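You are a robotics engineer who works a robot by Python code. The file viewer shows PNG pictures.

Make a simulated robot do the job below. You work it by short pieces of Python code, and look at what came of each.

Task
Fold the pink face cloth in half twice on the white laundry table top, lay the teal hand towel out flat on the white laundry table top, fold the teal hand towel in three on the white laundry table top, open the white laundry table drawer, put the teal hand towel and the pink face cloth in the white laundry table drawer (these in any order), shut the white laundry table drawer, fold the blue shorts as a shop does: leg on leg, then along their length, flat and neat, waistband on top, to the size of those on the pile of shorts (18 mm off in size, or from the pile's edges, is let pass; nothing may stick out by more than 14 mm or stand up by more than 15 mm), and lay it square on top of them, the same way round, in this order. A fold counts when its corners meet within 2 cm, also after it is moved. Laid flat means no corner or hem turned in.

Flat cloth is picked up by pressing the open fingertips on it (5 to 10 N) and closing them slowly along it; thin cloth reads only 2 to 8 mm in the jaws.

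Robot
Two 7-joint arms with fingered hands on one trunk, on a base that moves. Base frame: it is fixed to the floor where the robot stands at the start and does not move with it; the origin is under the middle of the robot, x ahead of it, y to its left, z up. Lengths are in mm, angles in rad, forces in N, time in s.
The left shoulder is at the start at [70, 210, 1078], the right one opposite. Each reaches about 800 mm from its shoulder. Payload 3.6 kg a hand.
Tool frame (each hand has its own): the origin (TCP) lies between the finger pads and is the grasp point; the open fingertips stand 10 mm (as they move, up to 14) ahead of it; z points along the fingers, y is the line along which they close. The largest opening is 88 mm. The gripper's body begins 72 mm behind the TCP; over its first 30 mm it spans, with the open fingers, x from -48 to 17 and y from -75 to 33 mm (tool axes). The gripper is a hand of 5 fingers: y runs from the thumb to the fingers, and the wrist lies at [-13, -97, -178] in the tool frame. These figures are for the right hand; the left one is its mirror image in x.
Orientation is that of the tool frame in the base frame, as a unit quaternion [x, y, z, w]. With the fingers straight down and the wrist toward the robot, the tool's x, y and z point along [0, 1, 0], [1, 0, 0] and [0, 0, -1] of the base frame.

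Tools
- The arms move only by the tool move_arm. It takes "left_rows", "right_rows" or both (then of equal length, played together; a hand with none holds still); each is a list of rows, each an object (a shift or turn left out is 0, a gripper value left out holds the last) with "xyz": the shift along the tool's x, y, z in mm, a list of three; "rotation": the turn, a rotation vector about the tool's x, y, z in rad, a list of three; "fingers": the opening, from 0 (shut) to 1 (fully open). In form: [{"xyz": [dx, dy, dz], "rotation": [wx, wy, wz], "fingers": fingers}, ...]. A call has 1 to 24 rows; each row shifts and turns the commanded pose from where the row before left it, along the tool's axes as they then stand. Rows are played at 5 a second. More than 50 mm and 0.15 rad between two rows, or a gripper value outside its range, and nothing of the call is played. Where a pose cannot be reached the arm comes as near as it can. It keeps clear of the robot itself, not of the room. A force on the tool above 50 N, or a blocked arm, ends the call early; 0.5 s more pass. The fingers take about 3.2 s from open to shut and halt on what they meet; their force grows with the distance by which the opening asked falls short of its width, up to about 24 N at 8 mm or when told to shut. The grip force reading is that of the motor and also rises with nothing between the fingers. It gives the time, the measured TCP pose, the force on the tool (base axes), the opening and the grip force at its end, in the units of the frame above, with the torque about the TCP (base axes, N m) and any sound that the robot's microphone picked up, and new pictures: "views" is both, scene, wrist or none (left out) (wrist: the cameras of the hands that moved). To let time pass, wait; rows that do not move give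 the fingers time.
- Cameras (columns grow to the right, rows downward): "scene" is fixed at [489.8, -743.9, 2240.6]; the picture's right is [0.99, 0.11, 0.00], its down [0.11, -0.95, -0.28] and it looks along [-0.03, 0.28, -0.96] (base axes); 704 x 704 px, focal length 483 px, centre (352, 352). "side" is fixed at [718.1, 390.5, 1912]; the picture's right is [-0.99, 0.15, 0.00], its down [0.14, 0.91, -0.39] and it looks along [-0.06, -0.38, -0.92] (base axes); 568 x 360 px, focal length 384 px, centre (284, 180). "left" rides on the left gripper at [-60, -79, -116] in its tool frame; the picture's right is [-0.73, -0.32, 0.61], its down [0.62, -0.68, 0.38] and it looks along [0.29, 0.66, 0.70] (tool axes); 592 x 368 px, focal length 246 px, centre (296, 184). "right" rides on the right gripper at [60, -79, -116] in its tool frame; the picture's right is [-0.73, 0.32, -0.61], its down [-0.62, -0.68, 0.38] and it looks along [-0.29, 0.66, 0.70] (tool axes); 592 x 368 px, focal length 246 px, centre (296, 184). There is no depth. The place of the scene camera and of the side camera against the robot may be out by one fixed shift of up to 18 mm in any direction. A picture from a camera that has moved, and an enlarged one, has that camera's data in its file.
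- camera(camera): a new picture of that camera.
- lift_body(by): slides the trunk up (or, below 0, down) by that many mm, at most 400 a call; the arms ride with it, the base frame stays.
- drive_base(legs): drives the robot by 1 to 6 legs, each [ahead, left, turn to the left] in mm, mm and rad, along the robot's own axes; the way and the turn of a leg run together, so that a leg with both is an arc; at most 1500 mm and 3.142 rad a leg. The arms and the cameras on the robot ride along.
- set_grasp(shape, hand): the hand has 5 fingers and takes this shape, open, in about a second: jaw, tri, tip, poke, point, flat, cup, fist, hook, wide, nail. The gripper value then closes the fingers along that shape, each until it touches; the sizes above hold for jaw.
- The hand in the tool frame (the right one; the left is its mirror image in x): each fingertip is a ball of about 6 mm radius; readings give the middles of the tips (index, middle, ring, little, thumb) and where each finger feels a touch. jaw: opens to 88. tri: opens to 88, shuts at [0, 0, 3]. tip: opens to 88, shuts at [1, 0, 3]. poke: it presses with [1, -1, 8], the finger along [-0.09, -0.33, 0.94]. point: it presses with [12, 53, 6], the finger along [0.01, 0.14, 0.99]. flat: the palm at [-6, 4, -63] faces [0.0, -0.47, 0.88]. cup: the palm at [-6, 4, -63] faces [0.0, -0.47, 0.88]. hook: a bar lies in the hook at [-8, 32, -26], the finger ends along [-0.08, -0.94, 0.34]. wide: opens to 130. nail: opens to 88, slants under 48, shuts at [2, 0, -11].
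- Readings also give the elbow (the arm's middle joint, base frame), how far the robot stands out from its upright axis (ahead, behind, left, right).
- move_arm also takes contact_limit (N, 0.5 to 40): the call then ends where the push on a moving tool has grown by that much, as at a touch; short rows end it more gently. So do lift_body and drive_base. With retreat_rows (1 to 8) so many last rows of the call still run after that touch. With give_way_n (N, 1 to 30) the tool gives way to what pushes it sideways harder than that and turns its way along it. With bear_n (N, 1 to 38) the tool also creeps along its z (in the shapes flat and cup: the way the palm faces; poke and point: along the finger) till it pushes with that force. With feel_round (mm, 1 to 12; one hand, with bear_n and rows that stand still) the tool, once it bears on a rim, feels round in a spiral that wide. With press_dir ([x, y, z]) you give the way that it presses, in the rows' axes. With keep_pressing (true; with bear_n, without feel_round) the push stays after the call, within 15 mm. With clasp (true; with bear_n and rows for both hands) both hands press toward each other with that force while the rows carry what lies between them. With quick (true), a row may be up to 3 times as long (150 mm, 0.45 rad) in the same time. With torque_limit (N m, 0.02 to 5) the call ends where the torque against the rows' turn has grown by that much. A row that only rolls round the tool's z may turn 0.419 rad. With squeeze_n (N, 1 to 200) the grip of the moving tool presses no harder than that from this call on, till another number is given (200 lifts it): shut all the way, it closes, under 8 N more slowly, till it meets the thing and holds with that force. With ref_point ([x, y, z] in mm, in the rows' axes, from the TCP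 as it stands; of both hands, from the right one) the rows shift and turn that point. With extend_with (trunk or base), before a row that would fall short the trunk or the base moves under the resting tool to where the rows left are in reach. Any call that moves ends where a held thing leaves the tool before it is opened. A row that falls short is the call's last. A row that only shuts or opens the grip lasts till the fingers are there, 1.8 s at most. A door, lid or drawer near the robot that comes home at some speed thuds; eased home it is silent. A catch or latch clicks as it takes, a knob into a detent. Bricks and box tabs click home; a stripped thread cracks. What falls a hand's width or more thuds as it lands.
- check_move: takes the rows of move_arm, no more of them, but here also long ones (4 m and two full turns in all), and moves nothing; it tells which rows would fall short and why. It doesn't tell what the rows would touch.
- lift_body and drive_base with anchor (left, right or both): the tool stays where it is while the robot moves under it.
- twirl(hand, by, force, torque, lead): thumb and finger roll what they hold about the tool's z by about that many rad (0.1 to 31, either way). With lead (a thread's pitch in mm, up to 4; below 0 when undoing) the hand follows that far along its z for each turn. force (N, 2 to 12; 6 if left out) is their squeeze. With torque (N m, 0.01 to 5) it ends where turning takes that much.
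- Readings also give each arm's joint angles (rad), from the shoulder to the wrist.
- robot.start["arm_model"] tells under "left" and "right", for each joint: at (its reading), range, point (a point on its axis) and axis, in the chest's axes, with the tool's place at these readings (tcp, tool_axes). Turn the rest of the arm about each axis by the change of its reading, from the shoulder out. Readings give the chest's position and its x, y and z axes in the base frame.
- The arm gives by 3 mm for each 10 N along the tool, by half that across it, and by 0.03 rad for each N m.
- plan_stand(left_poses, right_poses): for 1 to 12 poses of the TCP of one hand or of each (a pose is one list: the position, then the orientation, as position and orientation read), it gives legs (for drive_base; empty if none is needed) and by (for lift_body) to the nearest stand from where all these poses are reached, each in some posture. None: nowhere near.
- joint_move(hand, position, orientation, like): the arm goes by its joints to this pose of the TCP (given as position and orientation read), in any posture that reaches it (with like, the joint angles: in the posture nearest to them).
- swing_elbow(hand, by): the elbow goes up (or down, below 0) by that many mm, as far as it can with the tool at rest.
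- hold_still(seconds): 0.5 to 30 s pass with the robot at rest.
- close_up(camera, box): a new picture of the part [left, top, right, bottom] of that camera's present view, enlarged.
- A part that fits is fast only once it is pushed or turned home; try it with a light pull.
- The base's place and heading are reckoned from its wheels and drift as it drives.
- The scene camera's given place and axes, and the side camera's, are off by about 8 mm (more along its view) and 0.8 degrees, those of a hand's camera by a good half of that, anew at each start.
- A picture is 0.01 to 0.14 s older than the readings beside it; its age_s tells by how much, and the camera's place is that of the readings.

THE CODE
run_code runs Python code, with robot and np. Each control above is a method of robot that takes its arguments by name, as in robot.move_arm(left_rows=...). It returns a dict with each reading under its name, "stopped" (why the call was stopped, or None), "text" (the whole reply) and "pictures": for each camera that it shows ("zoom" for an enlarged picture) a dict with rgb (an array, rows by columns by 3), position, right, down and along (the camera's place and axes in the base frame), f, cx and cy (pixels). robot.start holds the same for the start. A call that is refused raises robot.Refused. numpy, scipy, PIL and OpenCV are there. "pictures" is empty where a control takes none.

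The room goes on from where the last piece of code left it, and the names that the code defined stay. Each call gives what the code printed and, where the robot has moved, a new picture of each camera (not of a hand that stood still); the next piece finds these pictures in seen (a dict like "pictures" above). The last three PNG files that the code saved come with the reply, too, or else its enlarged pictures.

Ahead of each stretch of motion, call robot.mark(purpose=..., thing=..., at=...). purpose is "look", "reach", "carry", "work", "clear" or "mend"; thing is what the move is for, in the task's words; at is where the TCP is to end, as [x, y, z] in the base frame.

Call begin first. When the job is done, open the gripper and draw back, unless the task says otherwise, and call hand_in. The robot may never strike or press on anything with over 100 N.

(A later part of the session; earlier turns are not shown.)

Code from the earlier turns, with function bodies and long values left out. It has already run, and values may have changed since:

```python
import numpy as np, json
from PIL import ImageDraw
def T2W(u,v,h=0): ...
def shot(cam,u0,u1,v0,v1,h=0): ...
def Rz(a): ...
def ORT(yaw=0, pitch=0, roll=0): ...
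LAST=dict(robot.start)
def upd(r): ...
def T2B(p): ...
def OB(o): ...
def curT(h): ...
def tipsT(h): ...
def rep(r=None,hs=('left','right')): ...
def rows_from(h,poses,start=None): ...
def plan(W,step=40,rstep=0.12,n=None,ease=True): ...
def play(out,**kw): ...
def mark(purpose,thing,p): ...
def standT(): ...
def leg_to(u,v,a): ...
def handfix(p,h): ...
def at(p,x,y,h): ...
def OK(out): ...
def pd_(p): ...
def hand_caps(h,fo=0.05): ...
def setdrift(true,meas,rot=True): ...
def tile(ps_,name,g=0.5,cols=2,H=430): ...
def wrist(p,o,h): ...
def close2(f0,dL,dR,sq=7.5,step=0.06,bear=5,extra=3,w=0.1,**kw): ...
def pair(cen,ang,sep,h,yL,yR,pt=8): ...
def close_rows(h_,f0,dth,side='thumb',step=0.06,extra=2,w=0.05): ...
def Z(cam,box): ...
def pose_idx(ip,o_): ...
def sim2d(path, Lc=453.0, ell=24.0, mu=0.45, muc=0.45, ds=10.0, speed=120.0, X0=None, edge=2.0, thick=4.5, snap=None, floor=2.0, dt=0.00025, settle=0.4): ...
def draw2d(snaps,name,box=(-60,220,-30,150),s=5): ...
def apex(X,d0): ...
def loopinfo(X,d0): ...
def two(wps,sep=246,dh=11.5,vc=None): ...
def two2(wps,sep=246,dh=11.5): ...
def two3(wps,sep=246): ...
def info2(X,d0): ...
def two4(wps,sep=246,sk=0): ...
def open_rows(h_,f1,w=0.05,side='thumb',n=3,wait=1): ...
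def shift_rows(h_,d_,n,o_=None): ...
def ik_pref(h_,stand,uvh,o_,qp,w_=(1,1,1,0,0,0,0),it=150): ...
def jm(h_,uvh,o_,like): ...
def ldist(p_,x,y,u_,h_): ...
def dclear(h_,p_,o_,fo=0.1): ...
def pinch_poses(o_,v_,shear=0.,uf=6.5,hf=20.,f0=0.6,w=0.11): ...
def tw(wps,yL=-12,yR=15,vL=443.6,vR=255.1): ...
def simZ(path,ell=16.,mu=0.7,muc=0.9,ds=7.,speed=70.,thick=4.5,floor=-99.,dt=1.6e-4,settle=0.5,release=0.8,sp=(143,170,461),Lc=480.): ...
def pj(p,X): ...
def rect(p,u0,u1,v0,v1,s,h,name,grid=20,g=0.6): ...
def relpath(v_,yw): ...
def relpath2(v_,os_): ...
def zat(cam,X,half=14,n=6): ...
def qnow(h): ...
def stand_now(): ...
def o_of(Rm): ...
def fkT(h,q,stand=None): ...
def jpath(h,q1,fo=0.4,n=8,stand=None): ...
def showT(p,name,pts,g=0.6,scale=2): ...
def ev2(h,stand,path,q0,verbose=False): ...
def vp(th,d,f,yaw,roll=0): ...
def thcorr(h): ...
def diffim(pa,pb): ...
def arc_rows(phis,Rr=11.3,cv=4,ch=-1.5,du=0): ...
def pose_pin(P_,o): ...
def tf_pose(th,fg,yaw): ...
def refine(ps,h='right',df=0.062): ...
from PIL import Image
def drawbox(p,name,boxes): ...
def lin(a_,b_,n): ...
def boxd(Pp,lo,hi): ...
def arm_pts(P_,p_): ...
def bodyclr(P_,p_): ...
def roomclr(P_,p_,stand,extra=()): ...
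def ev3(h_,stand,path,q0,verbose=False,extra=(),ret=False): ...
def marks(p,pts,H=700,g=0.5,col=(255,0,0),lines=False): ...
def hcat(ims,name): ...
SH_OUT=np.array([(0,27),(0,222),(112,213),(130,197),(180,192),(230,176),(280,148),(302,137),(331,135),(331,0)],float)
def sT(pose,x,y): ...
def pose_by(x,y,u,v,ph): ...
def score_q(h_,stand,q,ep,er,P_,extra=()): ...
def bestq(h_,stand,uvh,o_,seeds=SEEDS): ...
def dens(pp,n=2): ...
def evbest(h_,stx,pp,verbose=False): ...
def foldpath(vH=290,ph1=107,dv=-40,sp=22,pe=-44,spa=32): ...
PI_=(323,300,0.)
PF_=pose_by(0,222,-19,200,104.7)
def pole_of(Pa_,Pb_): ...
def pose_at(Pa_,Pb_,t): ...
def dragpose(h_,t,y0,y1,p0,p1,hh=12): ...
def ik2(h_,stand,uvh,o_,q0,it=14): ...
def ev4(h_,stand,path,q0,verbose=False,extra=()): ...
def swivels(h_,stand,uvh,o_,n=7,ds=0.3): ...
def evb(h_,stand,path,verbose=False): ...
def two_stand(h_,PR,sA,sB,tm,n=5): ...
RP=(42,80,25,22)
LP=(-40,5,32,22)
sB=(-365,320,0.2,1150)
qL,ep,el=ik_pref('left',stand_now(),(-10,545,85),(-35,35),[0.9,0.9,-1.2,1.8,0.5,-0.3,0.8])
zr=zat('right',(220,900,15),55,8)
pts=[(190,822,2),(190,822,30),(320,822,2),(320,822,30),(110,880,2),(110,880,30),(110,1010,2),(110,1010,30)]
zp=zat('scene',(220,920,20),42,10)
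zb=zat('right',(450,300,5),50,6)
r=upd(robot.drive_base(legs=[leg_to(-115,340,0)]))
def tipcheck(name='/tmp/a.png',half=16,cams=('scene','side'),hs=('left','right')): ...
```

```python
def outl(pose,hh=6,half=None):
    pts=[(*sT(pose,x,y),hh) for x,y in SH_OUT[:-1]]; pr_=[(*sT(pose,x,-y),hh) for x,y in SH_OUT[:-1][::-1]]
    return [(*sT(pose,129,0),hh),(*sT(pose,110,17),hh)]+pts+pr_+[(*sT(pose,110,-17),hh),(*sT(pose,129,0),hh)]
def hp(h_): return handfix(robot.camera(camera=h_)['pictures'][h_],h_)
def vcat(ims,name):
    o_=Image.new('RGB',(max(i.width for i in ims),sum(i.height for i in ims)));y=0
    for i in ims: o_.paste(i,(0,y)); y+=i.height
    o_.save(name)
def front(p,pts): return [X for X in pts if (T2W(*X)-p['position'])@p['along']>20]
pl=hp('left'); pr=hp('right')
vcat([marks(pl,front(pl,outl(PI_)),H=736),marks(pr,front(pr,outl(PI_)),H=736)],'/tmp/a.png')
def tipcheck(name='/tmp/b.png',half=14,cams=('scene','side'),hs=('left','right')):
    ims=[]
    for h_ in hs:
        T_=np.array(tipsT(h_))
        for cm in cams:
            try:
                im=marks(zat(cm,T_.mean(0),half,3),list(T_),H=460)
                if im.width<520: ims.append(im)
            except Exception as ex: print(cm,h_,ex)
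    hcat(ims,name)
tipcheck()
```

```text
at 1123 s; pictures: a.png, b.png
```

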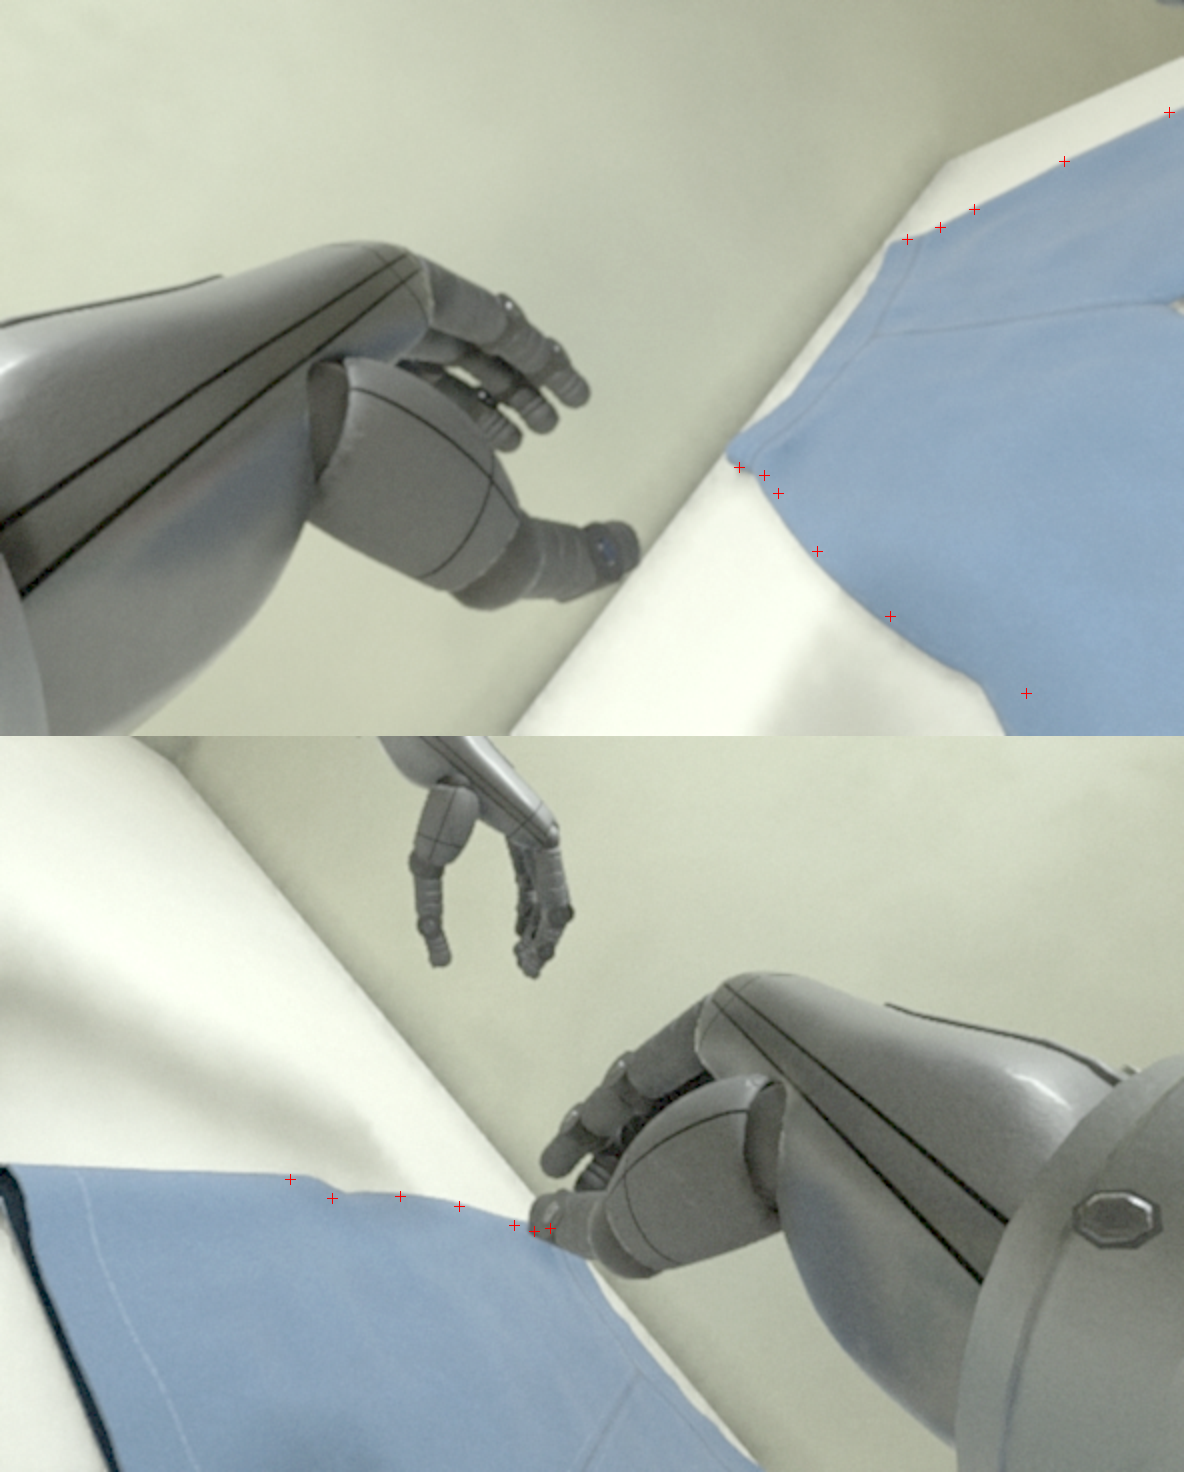

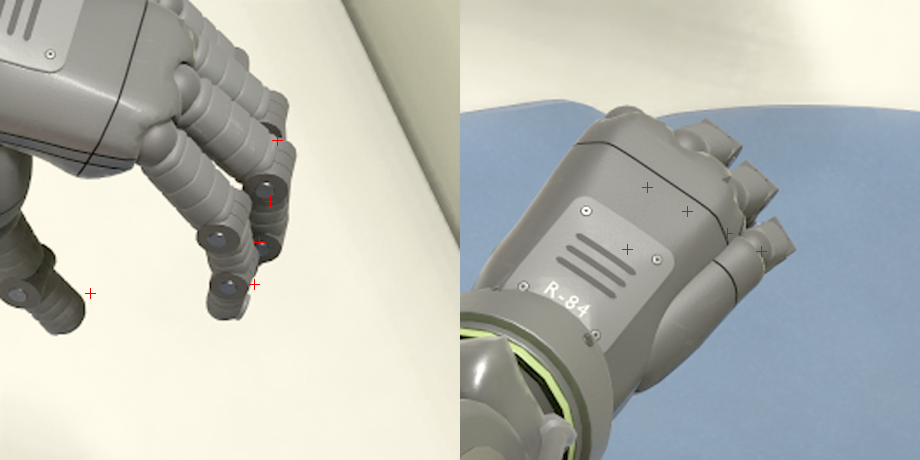

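```python
T_=np.array(tipsT('left')); zk=zat('scene',T_.mean(0),14,1); sc_=zk['rgb'].shape[0]/460
tr=[at(zk,65*sc_,313*sc_,T_[4][2]),at(zk,228*sc_,302*sc_,T_[0][2])]; print(np.round(tr,1),T_[[4,0]].round(1))
setdrift([t_[:2] for t_ in tr],[T_[4],T_[0]],rot=False)
print(standT())
WL=dragpose('left',0,*LP,hh=24); WR=dragpose('right',0,*RP,hh=24); print(WL,WR)
W_={'left':[(WL[0]+np.array([-22,26,42]),(-39,33),0.0),(WL[0],WL[1],0.0)],'right':[(WR[0]+np.array([2,-14,42]),(40,28),0.0),(WR[0],WR[1],0.0)]}
out=plan(W_,step=32); print(OK(out))
st=stand_now()
for h_,PR in (('left',LP),('right',RP)):
    pre=dens([(tuple(curT(h_)[0]),tuple(curT(h_)[1]))]+[(tuple(w_[0]),tuple(list(w_[1])+[0]*(3-len(w_[1])))) for w_ in W_[h_]],2)
    stl,pp=two_stand(h_,PR,st,sB,0.52)
    ev4(h_,[st]*len(pre)+stl,pre+pp,LAST[h_+'_joint angles'],True)
```

```text
[[453.7 546.8 144.3]
 [486.7 518.3 172.4]] [[464.  551.4 144.3]
 [497.  522.1 172.4]]
drift {'t': array([6.694, 2.642, 0.   ]), 'a': 0.0}
[-120.997  330.358   -0.011]
(array([606.208, 409.308,  29.565]), (-40, 32, 0.0)) (array([351.593, 458.235,  29.013]), (42, 25, 0.0))
10 rows: every row is in reach
left fingertips at the last pose, as now bent (base frame): [[1097.0, 291.0, 820.0], [1101.0, 306.0, 821.0], [1104.0, 318.0, 824.0], [1104.0, 332.0, 833.0], [1056.0, 309.0, 795.0]]
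right fingertips at the last pose, as now bent (base frame): [[821.0, 259.0, 810.0], [834.0, 254.0, 811.0], [846.0, 247.0, 813.0], [856.0, 239.0, 823.0], [819.0, 243.0, 803.0]]
True
l [470. 536. 161.] [-35.  35.  -0.] s 0.70 err 0 body 174 room 194 [ 0.93  1.13 -1.16  1.82  1.1  -0.22  0.19] el [198. 476. -82.]
l [527. 486. 116.] [-37.  34.  -0.] s 1.00 err 0 body 153 room 152 [ 1.06  0.87 -1.33  1.51  1.27 -0.16 -0.02] el [ 263.  425. -101.]
l [584. 435.  72.] [-39.  33.   0.] s 0.66 err 0 body 119 room 109 [ 0.99  0.53 -1.18  1.06  1.88 -0.26 -0.83] el [ 307.  341. -142.]
l [595. 422.  51.] [-40.  32.   0.] s 0.50 err 0 body 105 room 89 [ 0.95  0.41 -1.06  0.9   1.94 -0.33 -1.02] el [ 314.  308. -156.]
l [606. 409.  30.] [-40.  32.   0.] s 0.28 err 0 body 90 room 69 [ 0.95  0.27 -0.94  0.68  2.01 -0.41 -1.25] el [ 323.  268. -162.]
l [606. 409.  18.] [-40.  32.   0.] s 0.20 err 0 body 86 room 57 [ 0.94  0.23 -0.88  0.6   2.04 -0.43 -1.36] el [ 323.  257. -164.]
l [554. 481.  17.] [-34.  31.   0.] s 0.75 err 0 body 127 room 60 [ 0.89  0.64 -1.22  1.15  1.84 -0.14 -0.77] el [ 279.  370. -156.]
l [487. 539.  17.] [-28.  29.   0.] s 0.62 err 0 body 159 room 63 [ 1.26  0.92 -1.94  1.52  2.19  0.28 -0.7 ] el [263. 436. -73.]
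l [408. 579.  17.] [-22.  28.   0.] s 0.44 err 0 body 175 room 65 [ 1.34  1.13 -2.13  1.84  2.36  0.48 -0.88] el [212. 477. -48.]
l [322. 600.  17.] [-17.  27.   0.] s 0.33 err 0 body 188 room 68 [ 1.33  1.34 -2.24  2.11  2.38  0.67 -1.01] el [154. 503. -39.]
l [322. 600.  17.] [-17.  27.   0.] s 0.35 err 0 body 171 room 68 [ 1.38  1.07 -2.15  1.83  2.52  0.52 -0.98] el [230. 467. -47.]
l [322. 600.  17.] [-17.  27.   0.] s 0.34 err 0 body 150 room 68 [ 1.35  0.79 -2.05  1.44  2.53  0.32 -0.89] el [294. 409. -62.]
l [322. 600.  17.] [-17.  27.   0.] s 0.41 err 0 body 112 room 68 [ 1.15  0.43 -1.59  0.81  2.27 -0.08 -0.89] el [ 333.  310. -119.]
l [240. 600.  17.] [-11.  26.   0.] s 0.23 err 0 body 135 room 70 [ 1.52  0.58 -2.32  1.4   2.64  0.44 -0.72] el [334. 360. -33.]
l [160. 583.  17.] [-6. 24.  0.] s 0.02 err 0 body 145 room 73 [ 1.57  0.7  -2.38  1.79  2.84  0.75 -0.94] el [316. 391. -21.]
l [ 86. 549.  17.] [-0. 23.  0.] s -0.34 err 9 body 149 room 80 [ 1.47  0.75 -2.32  2.08  2.86  1.09 -1.07] el [303. 404. -42.]
l [ 21. 499.  17.] [ 5. 22.  0.] s -0.23 err 7 body 130 room 109 [ 1.09  0.76 -1.99  2.26  2.86  1.41 -1.31] el [ 275.  402. -120.]
r [363. 383. 141.] [34. 37.  0.] s 0.40 err 0 body 93 room 83 [ 0.57  0.43 -1.03  2.11 -0.04 -0.92  0.78] el [ 236. -318. -235.]
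r [358. 413. 106.] [37. 32.  0.] s 0.51 err 0 body 82 room 78 [ 0.58  0.36 -1.09  2.   -0.01 -0.9   0.75] el [ 243. -294. -239.]
r [354. 444.  71.] [40. 28.  0.] s 0.53 err 0 body 70 room 76 [ 0.6   0.28 -1.16  1.87  0.02 -0.88  0.72] el [ 249. -269. -242.]
r [353. 451.  50.] [41. 26.  0.] s 0.57 err 0 body 67 room 73 [ 0.6   0.26 -1.18  1.81  0.02 -0.84  0.71] el [ 248. -263. -244.]
r [352. 458.  29.] [42. 25.  0.] s 0.53 err 0 body 63 room 72 [ 0.6   0.23 -1.2   1.74  0.03 -0.81  0.7 ] el [ 248. -256. -246.]
r [352. 458.  17.] [42. 25.  0.] s 0.52 err 0 body 62 room 69 [ 0.58  0.23 -1.2   1.71  0.01 -0.77  0.71] el [ 244. -255. -249.]
r [296. 469.  17.] [47. 25.  0.] s 0.54 err 0 body 64 room 60 [ 0.53  0.26 -1.26  1.84 -0.02 -0.82  0.69] el [ 228. -263. -258.]
r [240. 467.  17.] [52. 24.  0.] s 0.53 err 0 body 70 room 53 [ 0.47  0.32 -1.32  1.98 -0.04 -0.85  0.67] el [ 210. -280. -264.]
r [186. 451.  17.] [57. 24.  0.] s 0.39 err 0 body 83 room 51 [ 0.41  0.41 -1.38  2.13 -0.07 -0.85  0.64] el [ 191. -306. -266.]
r [137. 423.  17.] [62. 23.  0.] s 0.25 err 0 body 86 room 59 [ 0.36  0.53 -1.44  2.26 -0.1  -0.83  0.61] el [ 171. -342. -259.]
r [137. 423.  17.] [62. 23.  0.] s 0.37 err 0 body 108 room 74 [ 0.52  0.57 -1.36  2.14  0.09 -0.72  0.62] el [ 209. -352. -234.]
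r [137. 423.  17.] [62. 23.  0.] s 0.54 err 0 body 117 room 74 [ 0.67  0.61 -1.33  1.97  0.28 -0.59  0.6 ] el [ 239. -364. -205.]
r [137. 423.  17.] [62. 23.  0.] s 0.76 err 0 body 126 room 74 [ 0.84  0.64 -1.37  1.75  0.49 -0.42  0.54] el [ 267. -372. -171.]
r [ 98. 388.  17.] [66. 23.  0.] s 0.61 err 0 body 142 room 75 [ 0.83  0.79 -1.42  1.9   0.52 -0.37  0.49] el [ 245. -409. -156.]
r [ 69. 345.  17.] [71. 23.  0.] s 0.51 err 0 body 159 room 76 [ 0.88  0.95 -1.54  2.01  0.61 -0.26  0.41] el [ 225. -443. -127.]
r [ 49. 297.  17.] [75. 22.  0.] s 0.46 err 0 body 172 room 76 [ 1.12  1.09 -1.85  2.06  0.77 -0.06  0.25] el [ 215. -470.  -80.]
r [ 40. 246.  17.] [80. 22.  0.] s 0.16 err 0 body 177 room 77 [ 1.57  1.12 -2.41  2.04  0.68  0.2   0.37] el [ 219. -478.  -22.]
at 1123 s; pictures: scene, side, 3627_zoom.png
```

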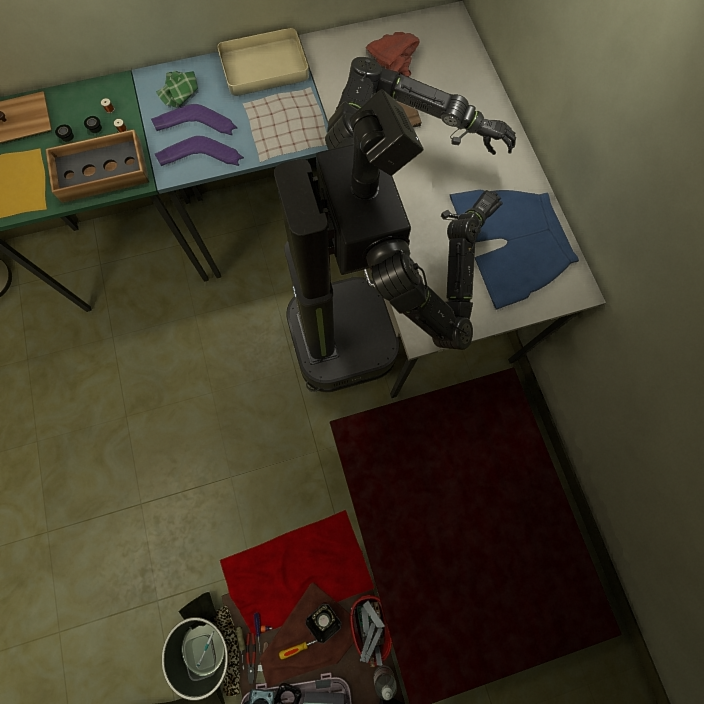

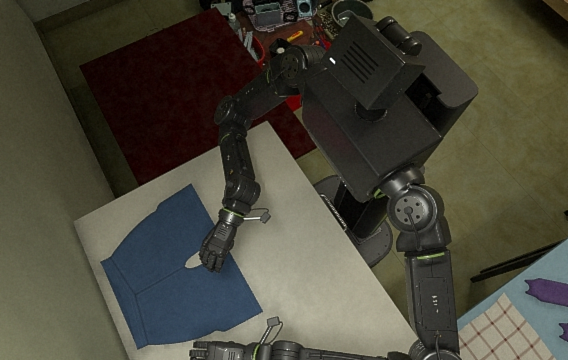

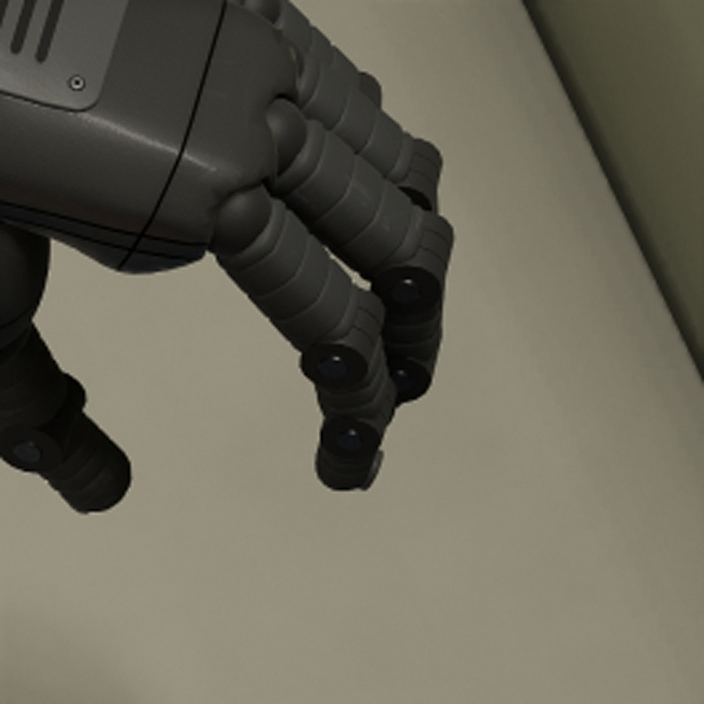

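```python
PP={'left':(272,115),'right':(25,155)}
def fullpath(h_,PR,sB,tm=0.52,n=9):
    W0=dragpose(h_,0,*PR,hh=24)
    pre=dens([(tuple(curT(h_)[0]),tuple(curT(h_)[1])),(tuple(W0[0]),W0[1])],7)
    stl,pp=two_stand(h_,PR,st,sB,tm,n)
    return [st]*len(pre)+stl,pre+pp
for y0,y1,p0,p1 in [(-40,5,18,18),(-40,5,12,18),(-30,10,16,20),(-25,15,18,22),(-20,15,24,22),(-50,0,14,20),(-15,20,30,22)]:
    s_,qs=ev4('left',*fullpath('left',(y0,y1,p0,p1),sB),LAST['left_joint angles']); qs=np.array(qs)
    print((y0,y1,p0,p1),round(s_,2),'q5',qs[::3,4].round(1),'q6',qs[::3,5].round(2),'minq4',qs[:,3].min().round(2))
```

```text
(-40, 5, 18, 18) 0.1 q5 [ 1.1  1.3  1.6  1.6  0.8  0.2  0.7  0.6  0.1 -0.3] q6 [-0.22 -0.3  -0.39 -0.37 -0.34 -0.48 -0.44 -0.48 -0.87 -1.32] minq4 0.62
(-40, 5, 12, 18) 0.07 q5 [ 1.1  1.3  1.6  1.6  0.9  0.3  0.8  0.6  0.1 -0.3] q6 [-0.22 -0.36 -0.49 -0.48 -0.4  -0.51 -0.46 -0.47 -0.88 -1.34] minq4 0.49
(-30, 10, 16, 20) 0.08 q5 [ 1.1  1.   1.1  1.   0.5  0.1  0.5  0.4 -0.  -0.4] q6 [-0.22 -0.4  -0.44 -0.42 -0.53 -0.64 -0.58 -0.63 -0.98 -1.33] minq4 0.77
(-25, 15, 18, 22) 0.11 q5 [ 1.1  0.8  0.8  0.7  0.4 -0.   0.3  0.2 -0.1 -0.6] q6 [-0.22 -0.43 -0.48 -0.47 -0.61 -0.73 -0.65 -0.71 -1.05 -1.3 ] minq4 0.85
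(-20, 15, 24, 22) 0.16 q5 [ 1.1  0.7  0.5  0.4  0.2 -0.1  0.2  0.1 -0.2 -0.6] q6 [-0.22 -0.42 -0.47 -0.49 -0.64 -0.74 -0.67 -0.72 -1.03 -1.25] minq4 0.96
(-50, 0, 14, 20) -0.29 q5 [ 1.1  1.6  1.9  1.8  1.4  0.4  1.1  0.8  0.1 -0.3] q6 [-0.22 -0.31 -0.59 -0.61 -0.31 -0.34 -0.32 -0.33 -0.75 -1.2 ] minq4 0.29
(-15, 20, 30, 22) 0.19 q5 [ 1.1  0.6  0.2  0.1  0.  -0.2  0.  -0.  -0.3 -0.7] q6 [-0.22 -0.43 -0.47 -0.48 -0.66 -0.77 -0.71 -0.77 -1.07 -1.22] minq4 1.02
at 1123 s; pictures: none, as the robot has not moved
```

```python
LP=(-25,14,24,24); RP=(40,80,25,22)
def armclr(stand,qL,qR,fL=0.05,fR=0.05):
    A_=[];Rr=[]
    for h_,q,f_ in (('left',qL,fL),('right',qR,fR)):
        p_,Rm,P_=fkT(h_,q,stand); a1,r1=arm_pts(P_,p_); a1=a1[:-2]; r1=r1[:-2]
        P2=[];R2=[]
        for p0_,p1_,rr in hand_caps(h_,f_):
            for t_ in np.linspace(0,1,4): P2.append(p_+Rm@(p0_+(p1_-p0_)*t_)); R2.append(rr)
        A_.append(np.r_[a1,np.array(P2)]); Rr.append(np.r_[r1,R2])
    return round(float((np.linalg.norm(A_[0][:,None]-A_[1][None],axis=2)-Rr[0][:,None]-Rr[1][None]).min()))
sl,pL=fullpath('left',LP,sB); s1,qsL=ev4('left',sl,pL,LAST['left_joint angles']); sl,pR=fullpath('right',RP,sB); s2,qsR=ev4('right',sl,pR,LAST['right_joint angles'])
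print(s1,s2,[armclr(sl[i],qsL[i],qsR[i]) for i in range(0,len(sl),2)])
WL=dragpose('left',0,*LP,hh=23); WR=dragpose('right',0,*RP,hh=23)
W_={'left':[(WL[0]+np.array([-18,22,40]),(-27,26),0.0),(WL[0],WL[1],0.0)],'right':[(WR[0]+np.array([2,-14,40]),(39,28),0.0),(WR[0],WR[1],0.0)]}
out=plan(W_,step=30)
if OK(out) and min(s1,s2)>0.05:
    mark('reach','blue shorts',WL[0])
    r=play(out,squeeze_n=8); rep(r)
    print(tipsT('left').round(1),tipsT('right').round(1))
```

```text
0.19024422077655734 0.16836753647842917 [146, 75, 26, 21, 45, 44, 55, 70, 82, 82, 89, 106, 125, 144]
10 rows: every row is in reach
left fingertips at the last pose, as now bent (base frame): [[1093.0, 298.0, 815.0], [1093.0, 313.0, 816.0], [1093.0, 326.0, 819.0], [1091.0, 339.0, 829.0], [1045.0, 304.0, 796.0]]
right fingertips at the last pose, as now bent (base frame): [[822.0, 259.0, 809.0], [835.0, 253.0, 810.0], [846.0, 246.0, 812.0], [856.0, 238.0, 822.0], [819.0, 243.0, 802.0]]
left T [599.2 413.2  28.9] o [-24.9  24.    0.1] F [-0.8, 1.5, 1.1] w 0.0 g 2.9 q [ 0.94  0.35 -1.08  1.01  0.66 -0.4   0.33]
right T [351.1 457.8  28.1] o [40.  25.2  0.1] F [0.6, -0.8, 0.0] w 0.0 g 3.2 q [ 0.55  0.24 -1.18  1.78 -0.04 -0.84  0.73]
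t 1125.4 chest z 1151.5
[[600.2 406.8  27.5]
 [605.7 420.1  26.6]
 [610.5 433.1  30. ]
 [613.7 446.   40.5]
 [596.9 413.7  23.9]] [[351.3 465.3  26.3]
 [360.1 452.7  25.9]
 [368.1 442.2  29.4]
 [373.9 431.3  38.5]
 [349.6 455.3  24. ]]
at 1125 s; pictures: scene, right, left, side
```

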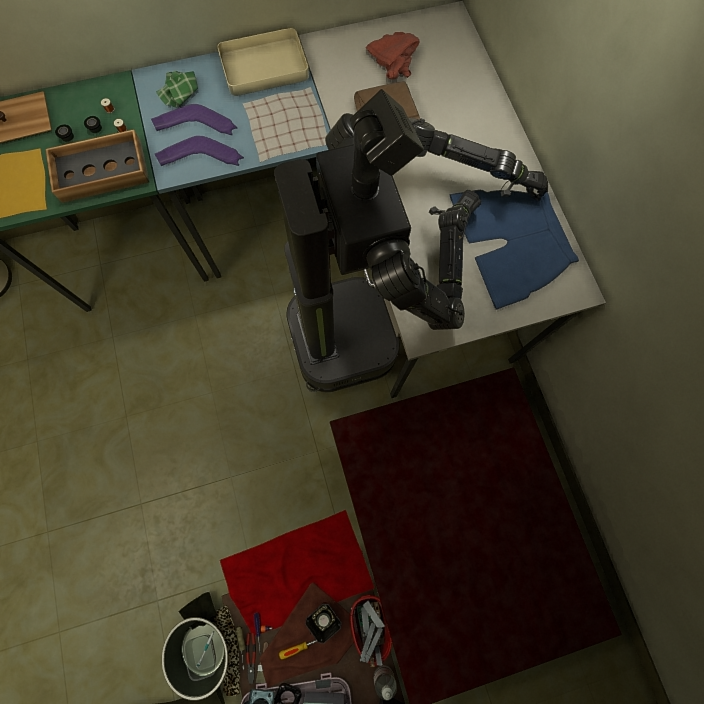

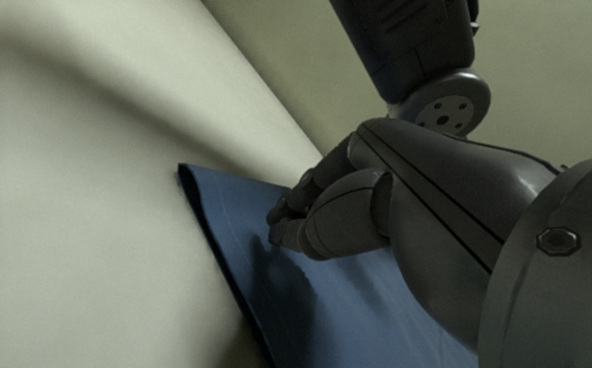

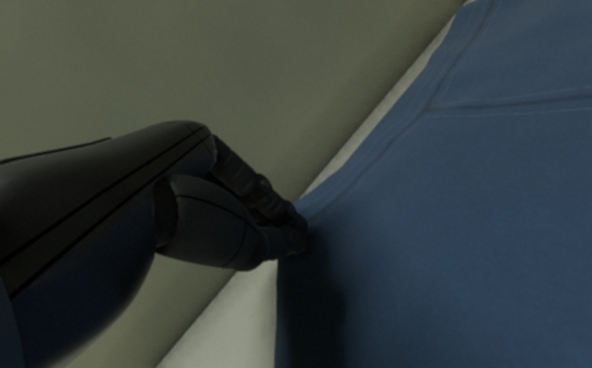

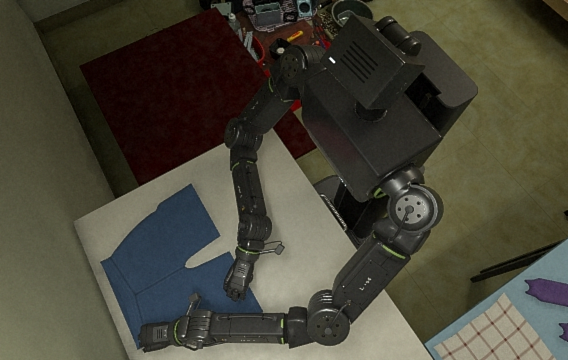

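```python
def tv(h_,d_): return [float(x) for x in ORT(*curT(h_)[1]).T@np.array(d_,float)]
out={h_+'_rows':[{'xyz':tv(h_,(0,0,-3.5)),'fingers':0.16},{'xyz':tv(h_,(0,0,-3))},{},{},{},{},{}] for h_ in ('left','right')}
mark('work','blue shorts',curT('left')[0]-np.array([0,0,10]))
r=play(out,bear_n=3,press_dir=pd_(24.5)); rep(r)
print(tipsT('left').round(1),tipsT('right').round(1)); print(LAST['left_touch'],LAST['right_touch'],LAST['left_mean force'],LAST['right_mean force'])
zl=zat('left',tipsT('left')[4],70,2); zr=zat('right',tipsT('right')[4],70,2); tile([zl,zr],'/tmp/a.png',H=700)
```

```text
left T [599.  412.1  22.1] o [-24.9  24.    0.1] F [0.4, 1.7, 1.2] w 15.3 g 0.1 q [ 0.93  0.34 -1.09  0.99  0.66 -0.38  0.32]
right T [351.2 457.9  16. ] o [40.  25.3 -0. ] F [0.5, -0.5, 3.2] w 14.1 g 0.1 q [ 0.53  0.24 -1.18  1.75 -0.06 -0.81  0.74]
t 1127.7 chest z 1151.5
[[608.7 402.   24.4]
 [615.  414.4  24.9]
 [619.8 427.5  27.5]
 [623.1 440.7  37.7]
 [588.5 417.   13.8]] [[358.3 470.5  17.8]
 [367.3 458.9  19.2]
 [374.  447.4  21.3]
 [381.5 436.9  31.7]
 [343.9 450.7   9.3]]
[[-2.9, 6.7, -0.2], [8.8, 6.7, 2.0], [24.1, 7.2, -0.1], [37.4, 5.9, -5.2], [-0.7, -3.9, 0.1]] [None, [-7.7, 14.8, -1.2], [-24.8, 5.6, 2.8], None, [0.0, -10.4, -27.4]] [0.53, 1.55, 1.07] [0.28, -0.84, 1.58]
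at 1128 s; pictures: scene, right, left, side
```

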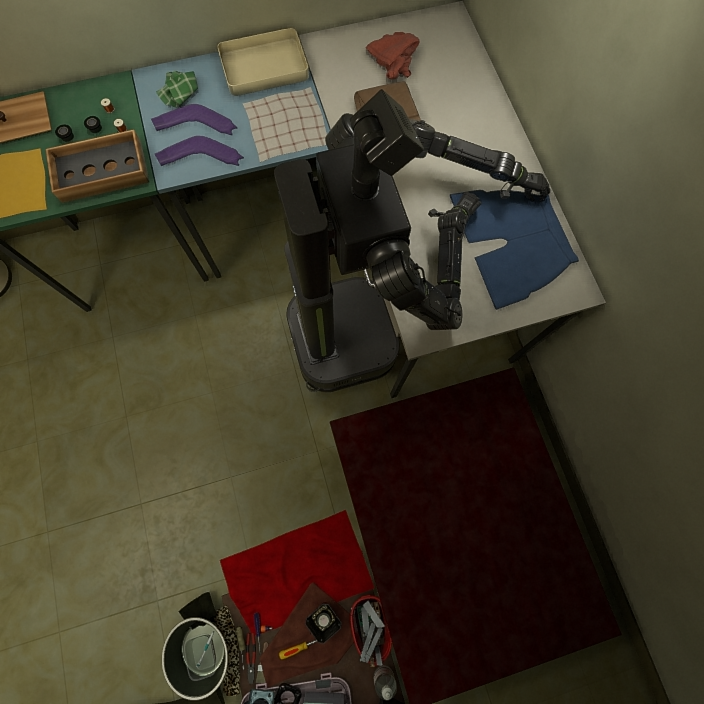

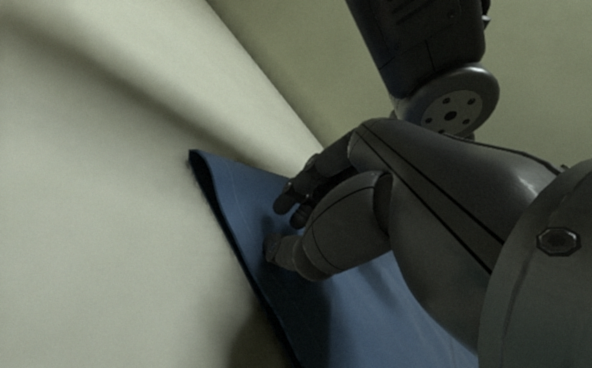

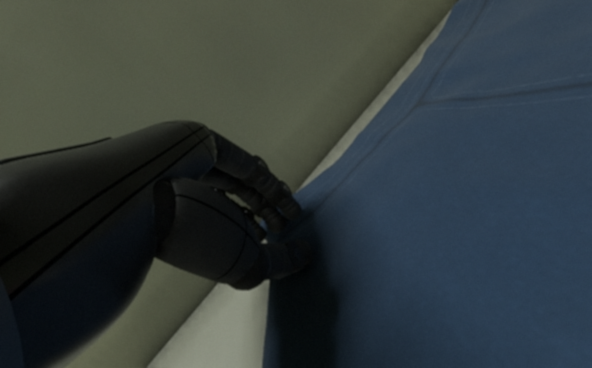

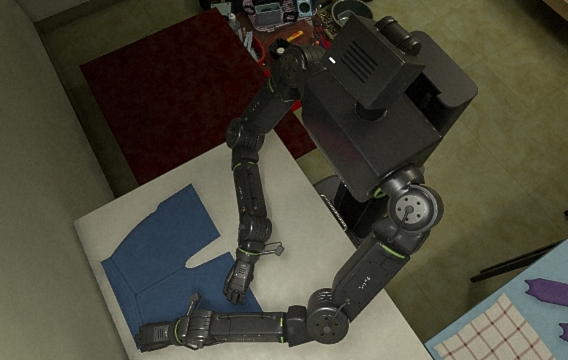

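```python
print(r['text'][-900:])
r=upd(robot.move_arm(left_rows=[{'xyz':tv('left',(0,0,-2))},{},{},{}],bear_n=3.8,press_dir=pd_(24))); rep(r)
print(tipsT('left')[4].round(1),tipsT('right')[4].round(1),LAST['left_mean force']); print(r['text'][-500:])
```

```text
, 340.0, 985.0]
right_position: [822.2, 248.8, 796.0]
right_orientation: [0.23, 0.948, 0.213, 0.052]
right_force: [0.5, -0.5, 3.2]
right_mean force: [0.28, -0.84, 1.58]
right_ft_torque: [0.0, -0.03, 0.05]
right_gripper_width: 14.1
right_grasp_force: 0.1
right_shape: jaw
right_fingertips: [[5.1, 13.0, 4.2], [-9.6, 13.1, 2.7], [-22.7, 12.0, -0.2], [-35.5, 15.5, -10.0], [-0.8, -12.1, 1.7]]
right_joint angles: [0.534, 0.237, -1.182, 1.751, -0.059, -0.81, 0.735]
right_elbow: [751.0, -195.0, 895.0]
left joints allow a turn about the tool's z of: [0.0, -1.571]
right joints allow a turn about the tool's z of: [0.698, -2.618]
trunk travel left (down, up): [-687.0, 253.0]
robot x, y, heading: [436.2, -51.4, 0.386]
stands out: [760.0, 270.0, 370.0, 320.0]
chest position: [438.9, -46.0, 1151.5]
chest axes: [[0.9247, 0.3807, -0.0028], [-0.3807, 0.9247, -0.0004], [0.0024, 0.0014, 1.0]]
stops so far: 1
left T [599.1 412.3  17.2] o [-24.9  24.    0.1] F [0.4, 1.7, 2.3] w 15.3 g 0.1 q [ 0.93  0.33 -1.09  0.96  0.67 -0.36  0.31]
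right T [351.2 458.1  16.8] o [40.  25.4 -0.2] F [0.6, 0.5, 4.9] w 13.5 g 0.0 q [ 0.53  0.24 -1.18  1.75 -0.06 -0.81  0.74]
t 1129.2 chest z 1151.5
[589.4 417.4   9.9] [342.7 450.7   8.8] [0.47, 1.58, 0.9]
 12.0, -0.2], [-35.5, 15.5, -10.0], [-0.2, -13.6, 2.4]]
right_joint angles: [0.534, 0.237, -1.182, 1.751, -0.059, -0.81, 0.735]
right_elbow: [751.0, -195.0, 895.0]
left joints allow a turn about the tool's z of: [0.0, -1.571]
trunk travel left (down, up): [-687.0, 253.0]
robot x, y, heading: [436.2, -51.4, 0.386]
stands out: [760.0, 270.0, 360.0, 320.0]
chest position: [438.5, -46.1, 1151.5]
chest axes: [[0.9247, 0.3807, -0.0024], [-0.3807, 0.9247, -0.0004], [0.002, 0.0013, 1.0]]
stops so far: 1
at 1129 s; pictures: scene, left, side
```

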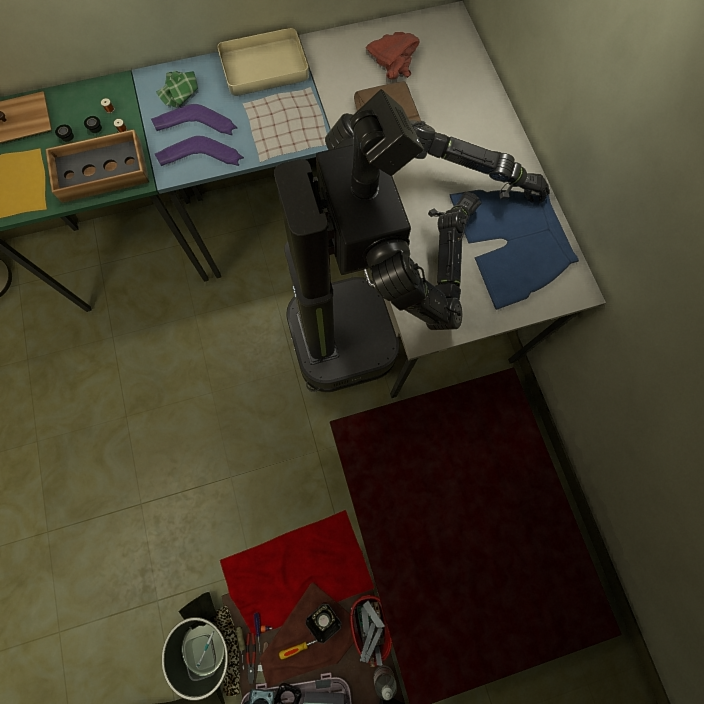

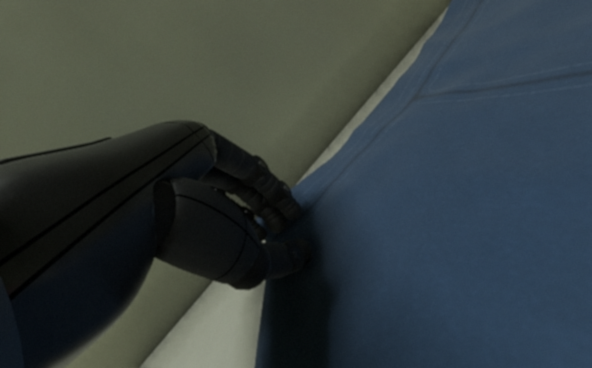

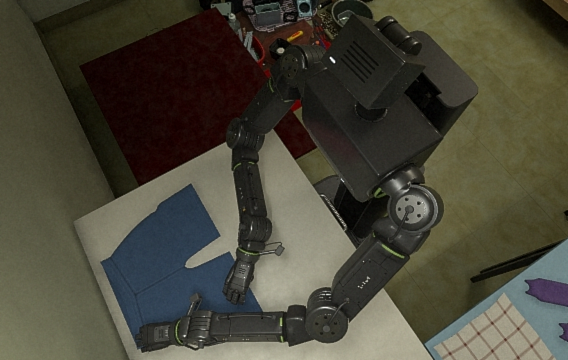

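```python
def inv_s(pose,uv):
    d_=np.array(uv[:2])-np.array(pose[:2]); return Rz(-np.radians(pose[2]))[:2,:2]@d_
THS={h_:inv_s(PI_,tipsT(h_)[4]) for h_ in ('left','right')}; print(THS)
def slide_rows(Pa_,Pb_,ts,dyaw,lead=None):
    # rigid motion of the two thumb contacts from cloth pose Pa_ to Pb_, ts in (0..1]
    out={}
    for h_ in ('left','right'):
        p0_,o0_=curT(h_); th=tipsT(h_)[4]; off=ORT(*o0_).T@(th-p0_); xy=inv_s(Pa_,th); ps_=[]
        for t in ts:
            o_=(o0_[0]+dyaw[h_]*t,o0_[1],o0_[2]); X=np.r_[sT(pose_at(Pa_,Pb_,t),*xy),th[2]]
            ps_.append((T2B(X-ORT(*o_)@off),OB(o_),None))
        out[h_+'_rows']=rows_from(h_,ps_)
    return out
def eased(n,k=3.):
    w_=np.minimum(1,np.minimum(np.arange(1,n+1),np.arange(n,0,-1))/k); return np.cumsum(w_)/w_.sum()
Pn=pose_at(PI_,PF_,0.16)
out=slide_rows(PI_,Pn,eased(10),{'left':8,'right':8})
if OK(out):
    mark('work','blue shorts',(*sT(Pn,*THS['left']),17))
    r=play(out,bear_n=3.2,press_dir=pd_(24.5)); rep(r)
def sview(pose,name='/tmp/a.png',box=None,s=1.6,hh=6,cams=('scene','side'),grid=50,extra=()):
    O_=np.array(outl(pose,hh)) if pose is not None else None
    u0,u1,v0,v1=box or (O_[:,0].min()-30,O_[:,0].max()+30,O_[:,1].min()-30,O_[:,1].max()+30); ims=[]
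    for cm in cams:
        p=shot(cm,u0,u1,v0,v1,hh); im=rect(p,u0,u1,v0,v1,s,hh,None,grid=grid); d=ImageDraw.Draw(im)
        if O_ is not None: d.line([((v1-x[1])*s,(u1-x[0])*s) for x in O_],fill=(255,255,0))
        for x in extra: d.ellipse([(v1-x[1])*s-3,(u1-x[0])*s-3,(v1-x[1])*s+3,(u1-x[0])*s+3],outline=(0,255,0))
        ims.append(im)
    (hcat if sum(i.width for i in ims)<1950 else vcat)(ims,name)
sview(Pn)
```

```text
{'left': array([266.437, 117.388]), 'right': array([ 19.711, 150.715])}
10 rows: every row is in reach
left fingertips at the last pose, as now bent (base frame): [[987.0, 351.0, 799.0], [986.0, 365.0, 799.0], [983.0, 379.0, 802.0], [980.0, 392.0, 811.0], [963.0, 354.0, 789.0]]
right fingertips at the last pose, as now bent (base frame): [[755.0, 247.0, 797.0], [769.0, 242.0, 798.0], [781.0, 236.0, 800.0], [792.0, 230.0, 810.0], [752.0, 222.0, 788.0]]
left T [531.6 496.6  17.2] o [-16.8  23.9  -0.1] F [1.3, 0.8, 4.5] w 15.0 g 0.1 q [ 0.63  0.6  -0.84  1.45  0.34 -0.56  0.57]
right T [283.4 468.   17.8] o [48.  25.1 -0.3] F [1.4, 0.1, 2.9] w 14.1 g 0.1 q [ 0.48  0.29 -1.25  1.91 -0.05 -0.83  0.68]
t 1131.7 chest z 1151.5
at 1132 s; pictures: scene, right, left, side, a.png
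```

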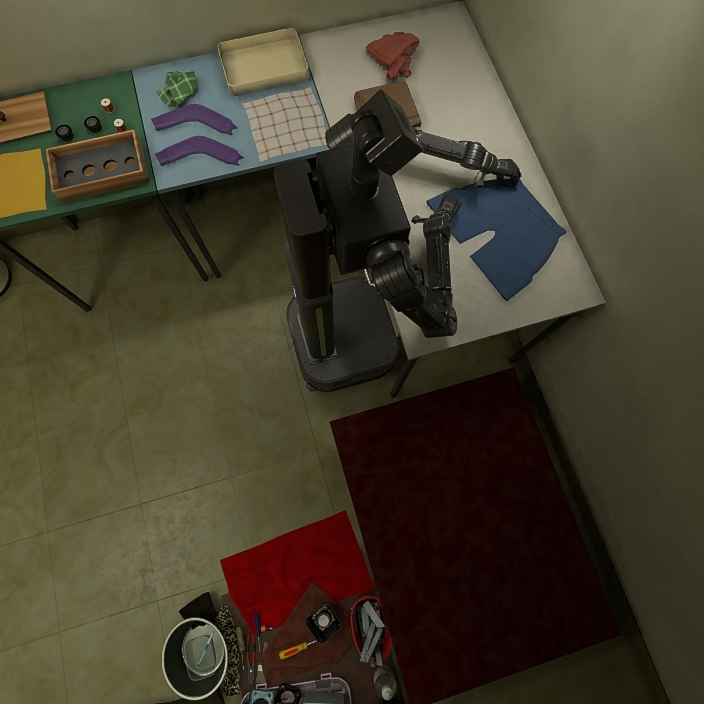

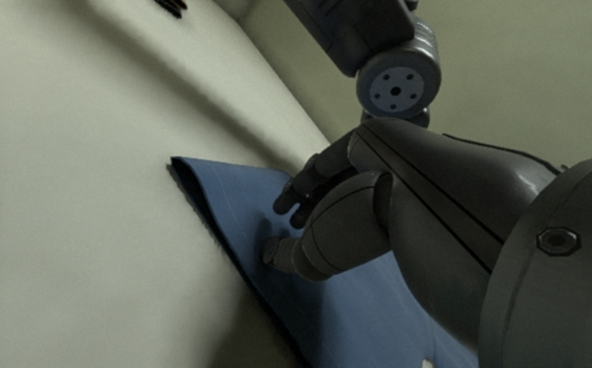

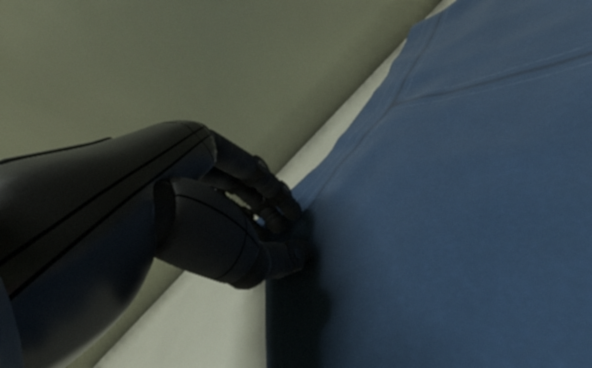

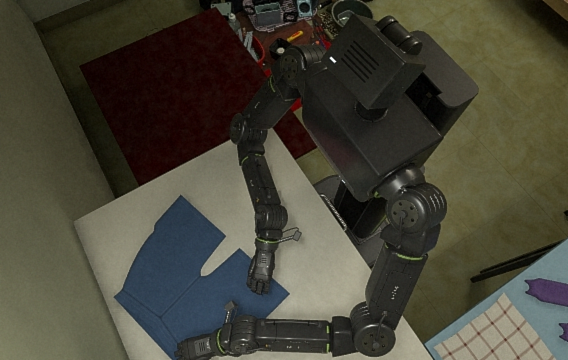

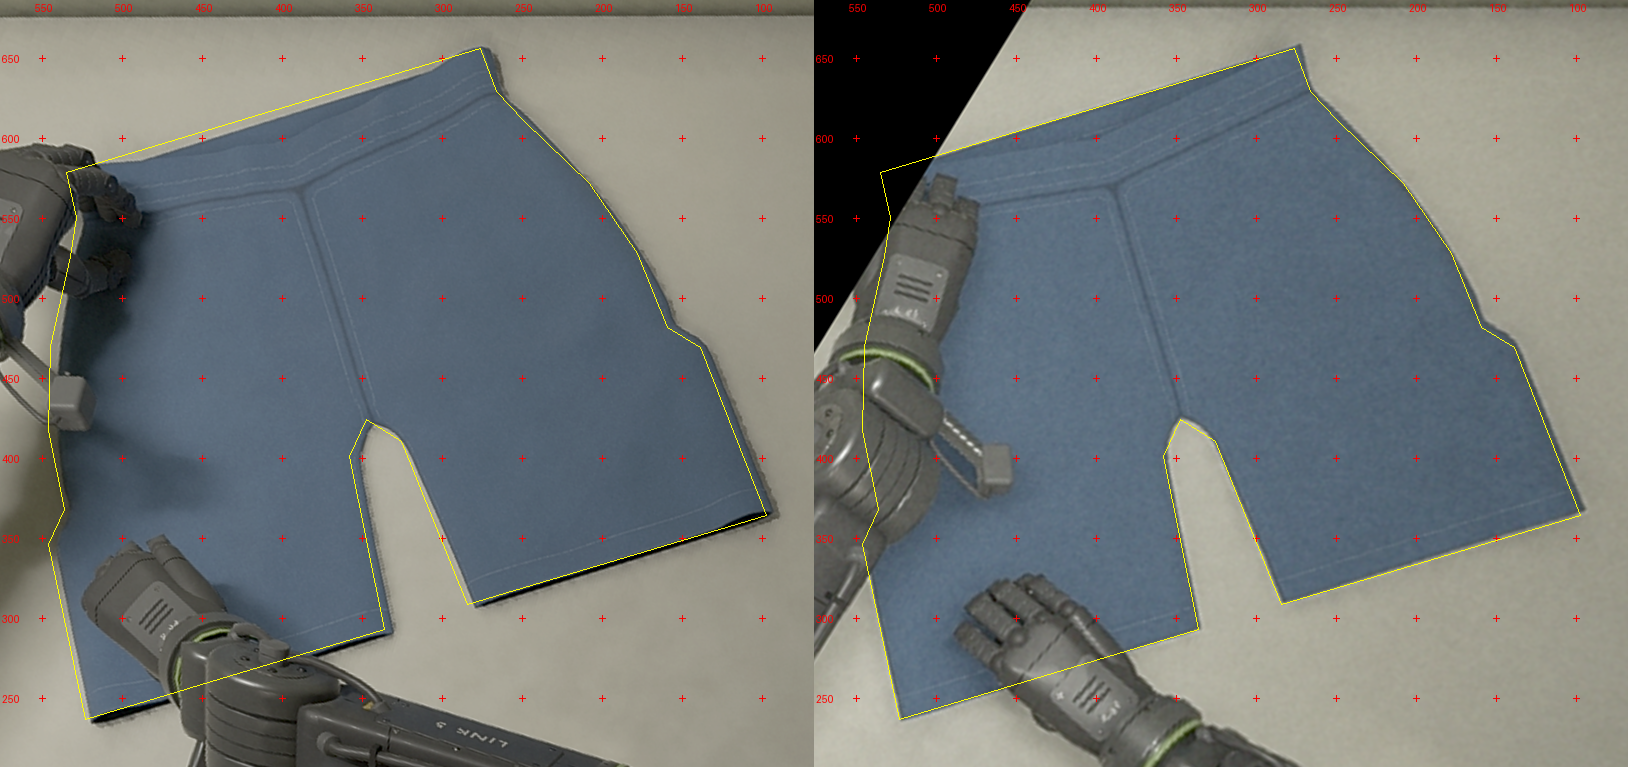

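```python
Pm=pose_at(PI_,PF_,0.52)
out=slide_rows(Pn,Pm,eased(14),{'left':14,'right':16})
if OK(out):
    mark('work','blue shorts',(*sT(Pm,*THS['left']),17))
    r=play(out,bear_n=3.2,press_dir=pd_(24.5)); rep(r)
sview(Pm)
def rest_path(h_,dy,sB):
    p0_,o0_=curT(h_); th=tipsT(h_)[4]; off=ORT(*o0_).T@(th-p0_); xy=inv_s(Pm,th); s0=stand_now(); pp=[];sl=[]
    for t in (0.25,0.5,0.75,1): pp.append((p0_,tuple(o0_))); sl.append(tuple(np.array(s0)*(1-t)+np.array(sB)*t))
    for t in np.linspace(0,1,7)[1:]:
        o_=(o0_[0]+dy*t,o0_[1],o0_[2]); X=np.r_[sT(pose_at(Pm,PF_,t),*xy),th[2]]; pp.append((X-ORT(*o_)@off,o_)); sl.append(sB)
    return sl,pp
for sB_ in ((-365,320,0.2,1151),(-380,320,0.12,1151),(-375,330,0.0,1151),(-360,320,0.27,1151)):
    print(sB_,[round(ev4(h_,*rest_path(h_,dy,sB_),LAST[h_+'_joint angles'])[0],2) for h_,dy in (('left',14),('right',10))])
```

```text
14 rows: every row is in reach
left fingertips at the last pose, as now bent (base frame): [[751.0, 360.0, 798.0], [747.0, 373.0, 798.0], [741.0, 386.0, 800.0], [734.0, 397.0, 810.0], [727.0, 356.0, 788.0]]
right fingertips at the last pose, as now bent (base frame): [[637.0, 148.0, 799.0], [652.0, 146.0, 800.0], [665.0, 144.0, 802.0], [678.0, 141.0, 812.0], [641.0, 122.0, 788.0]]
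left T [315.5 592.9  17.3] o [-3.  24.1  0. ] F [2.4, 1.5, 3.2] w 15.6 g 0.0 q [-0.32  0.92 -0.29  2.23 -0.18 -0.75  1.04]
right T [139.7 421.9  16.9] o [64.3 25.3 -0.2] F [0.3, 0.6, 4.2] w 12.3 g 0.1 q [ 0.34  0.58 -1.41  2.27 -0.07 -0.74  0.56]
t 1135.2 chest z 1151.5
(-365, 320, 0.2, 1151) [np.float64(0.23), np.float64(0.36)]
(-380, 320, 0.12, 1151) [np.float64(0.22), np.float64(0.36)]
(-375, 330, 0.0, 1151) [np.float64(0.2), np.float64(0.25)]
(-360, 320, 0.27, 1151) [np.float64(0.24), np.float64(0.35)]
at 1135 s; pictures: scene, right, left, side, a.png
```

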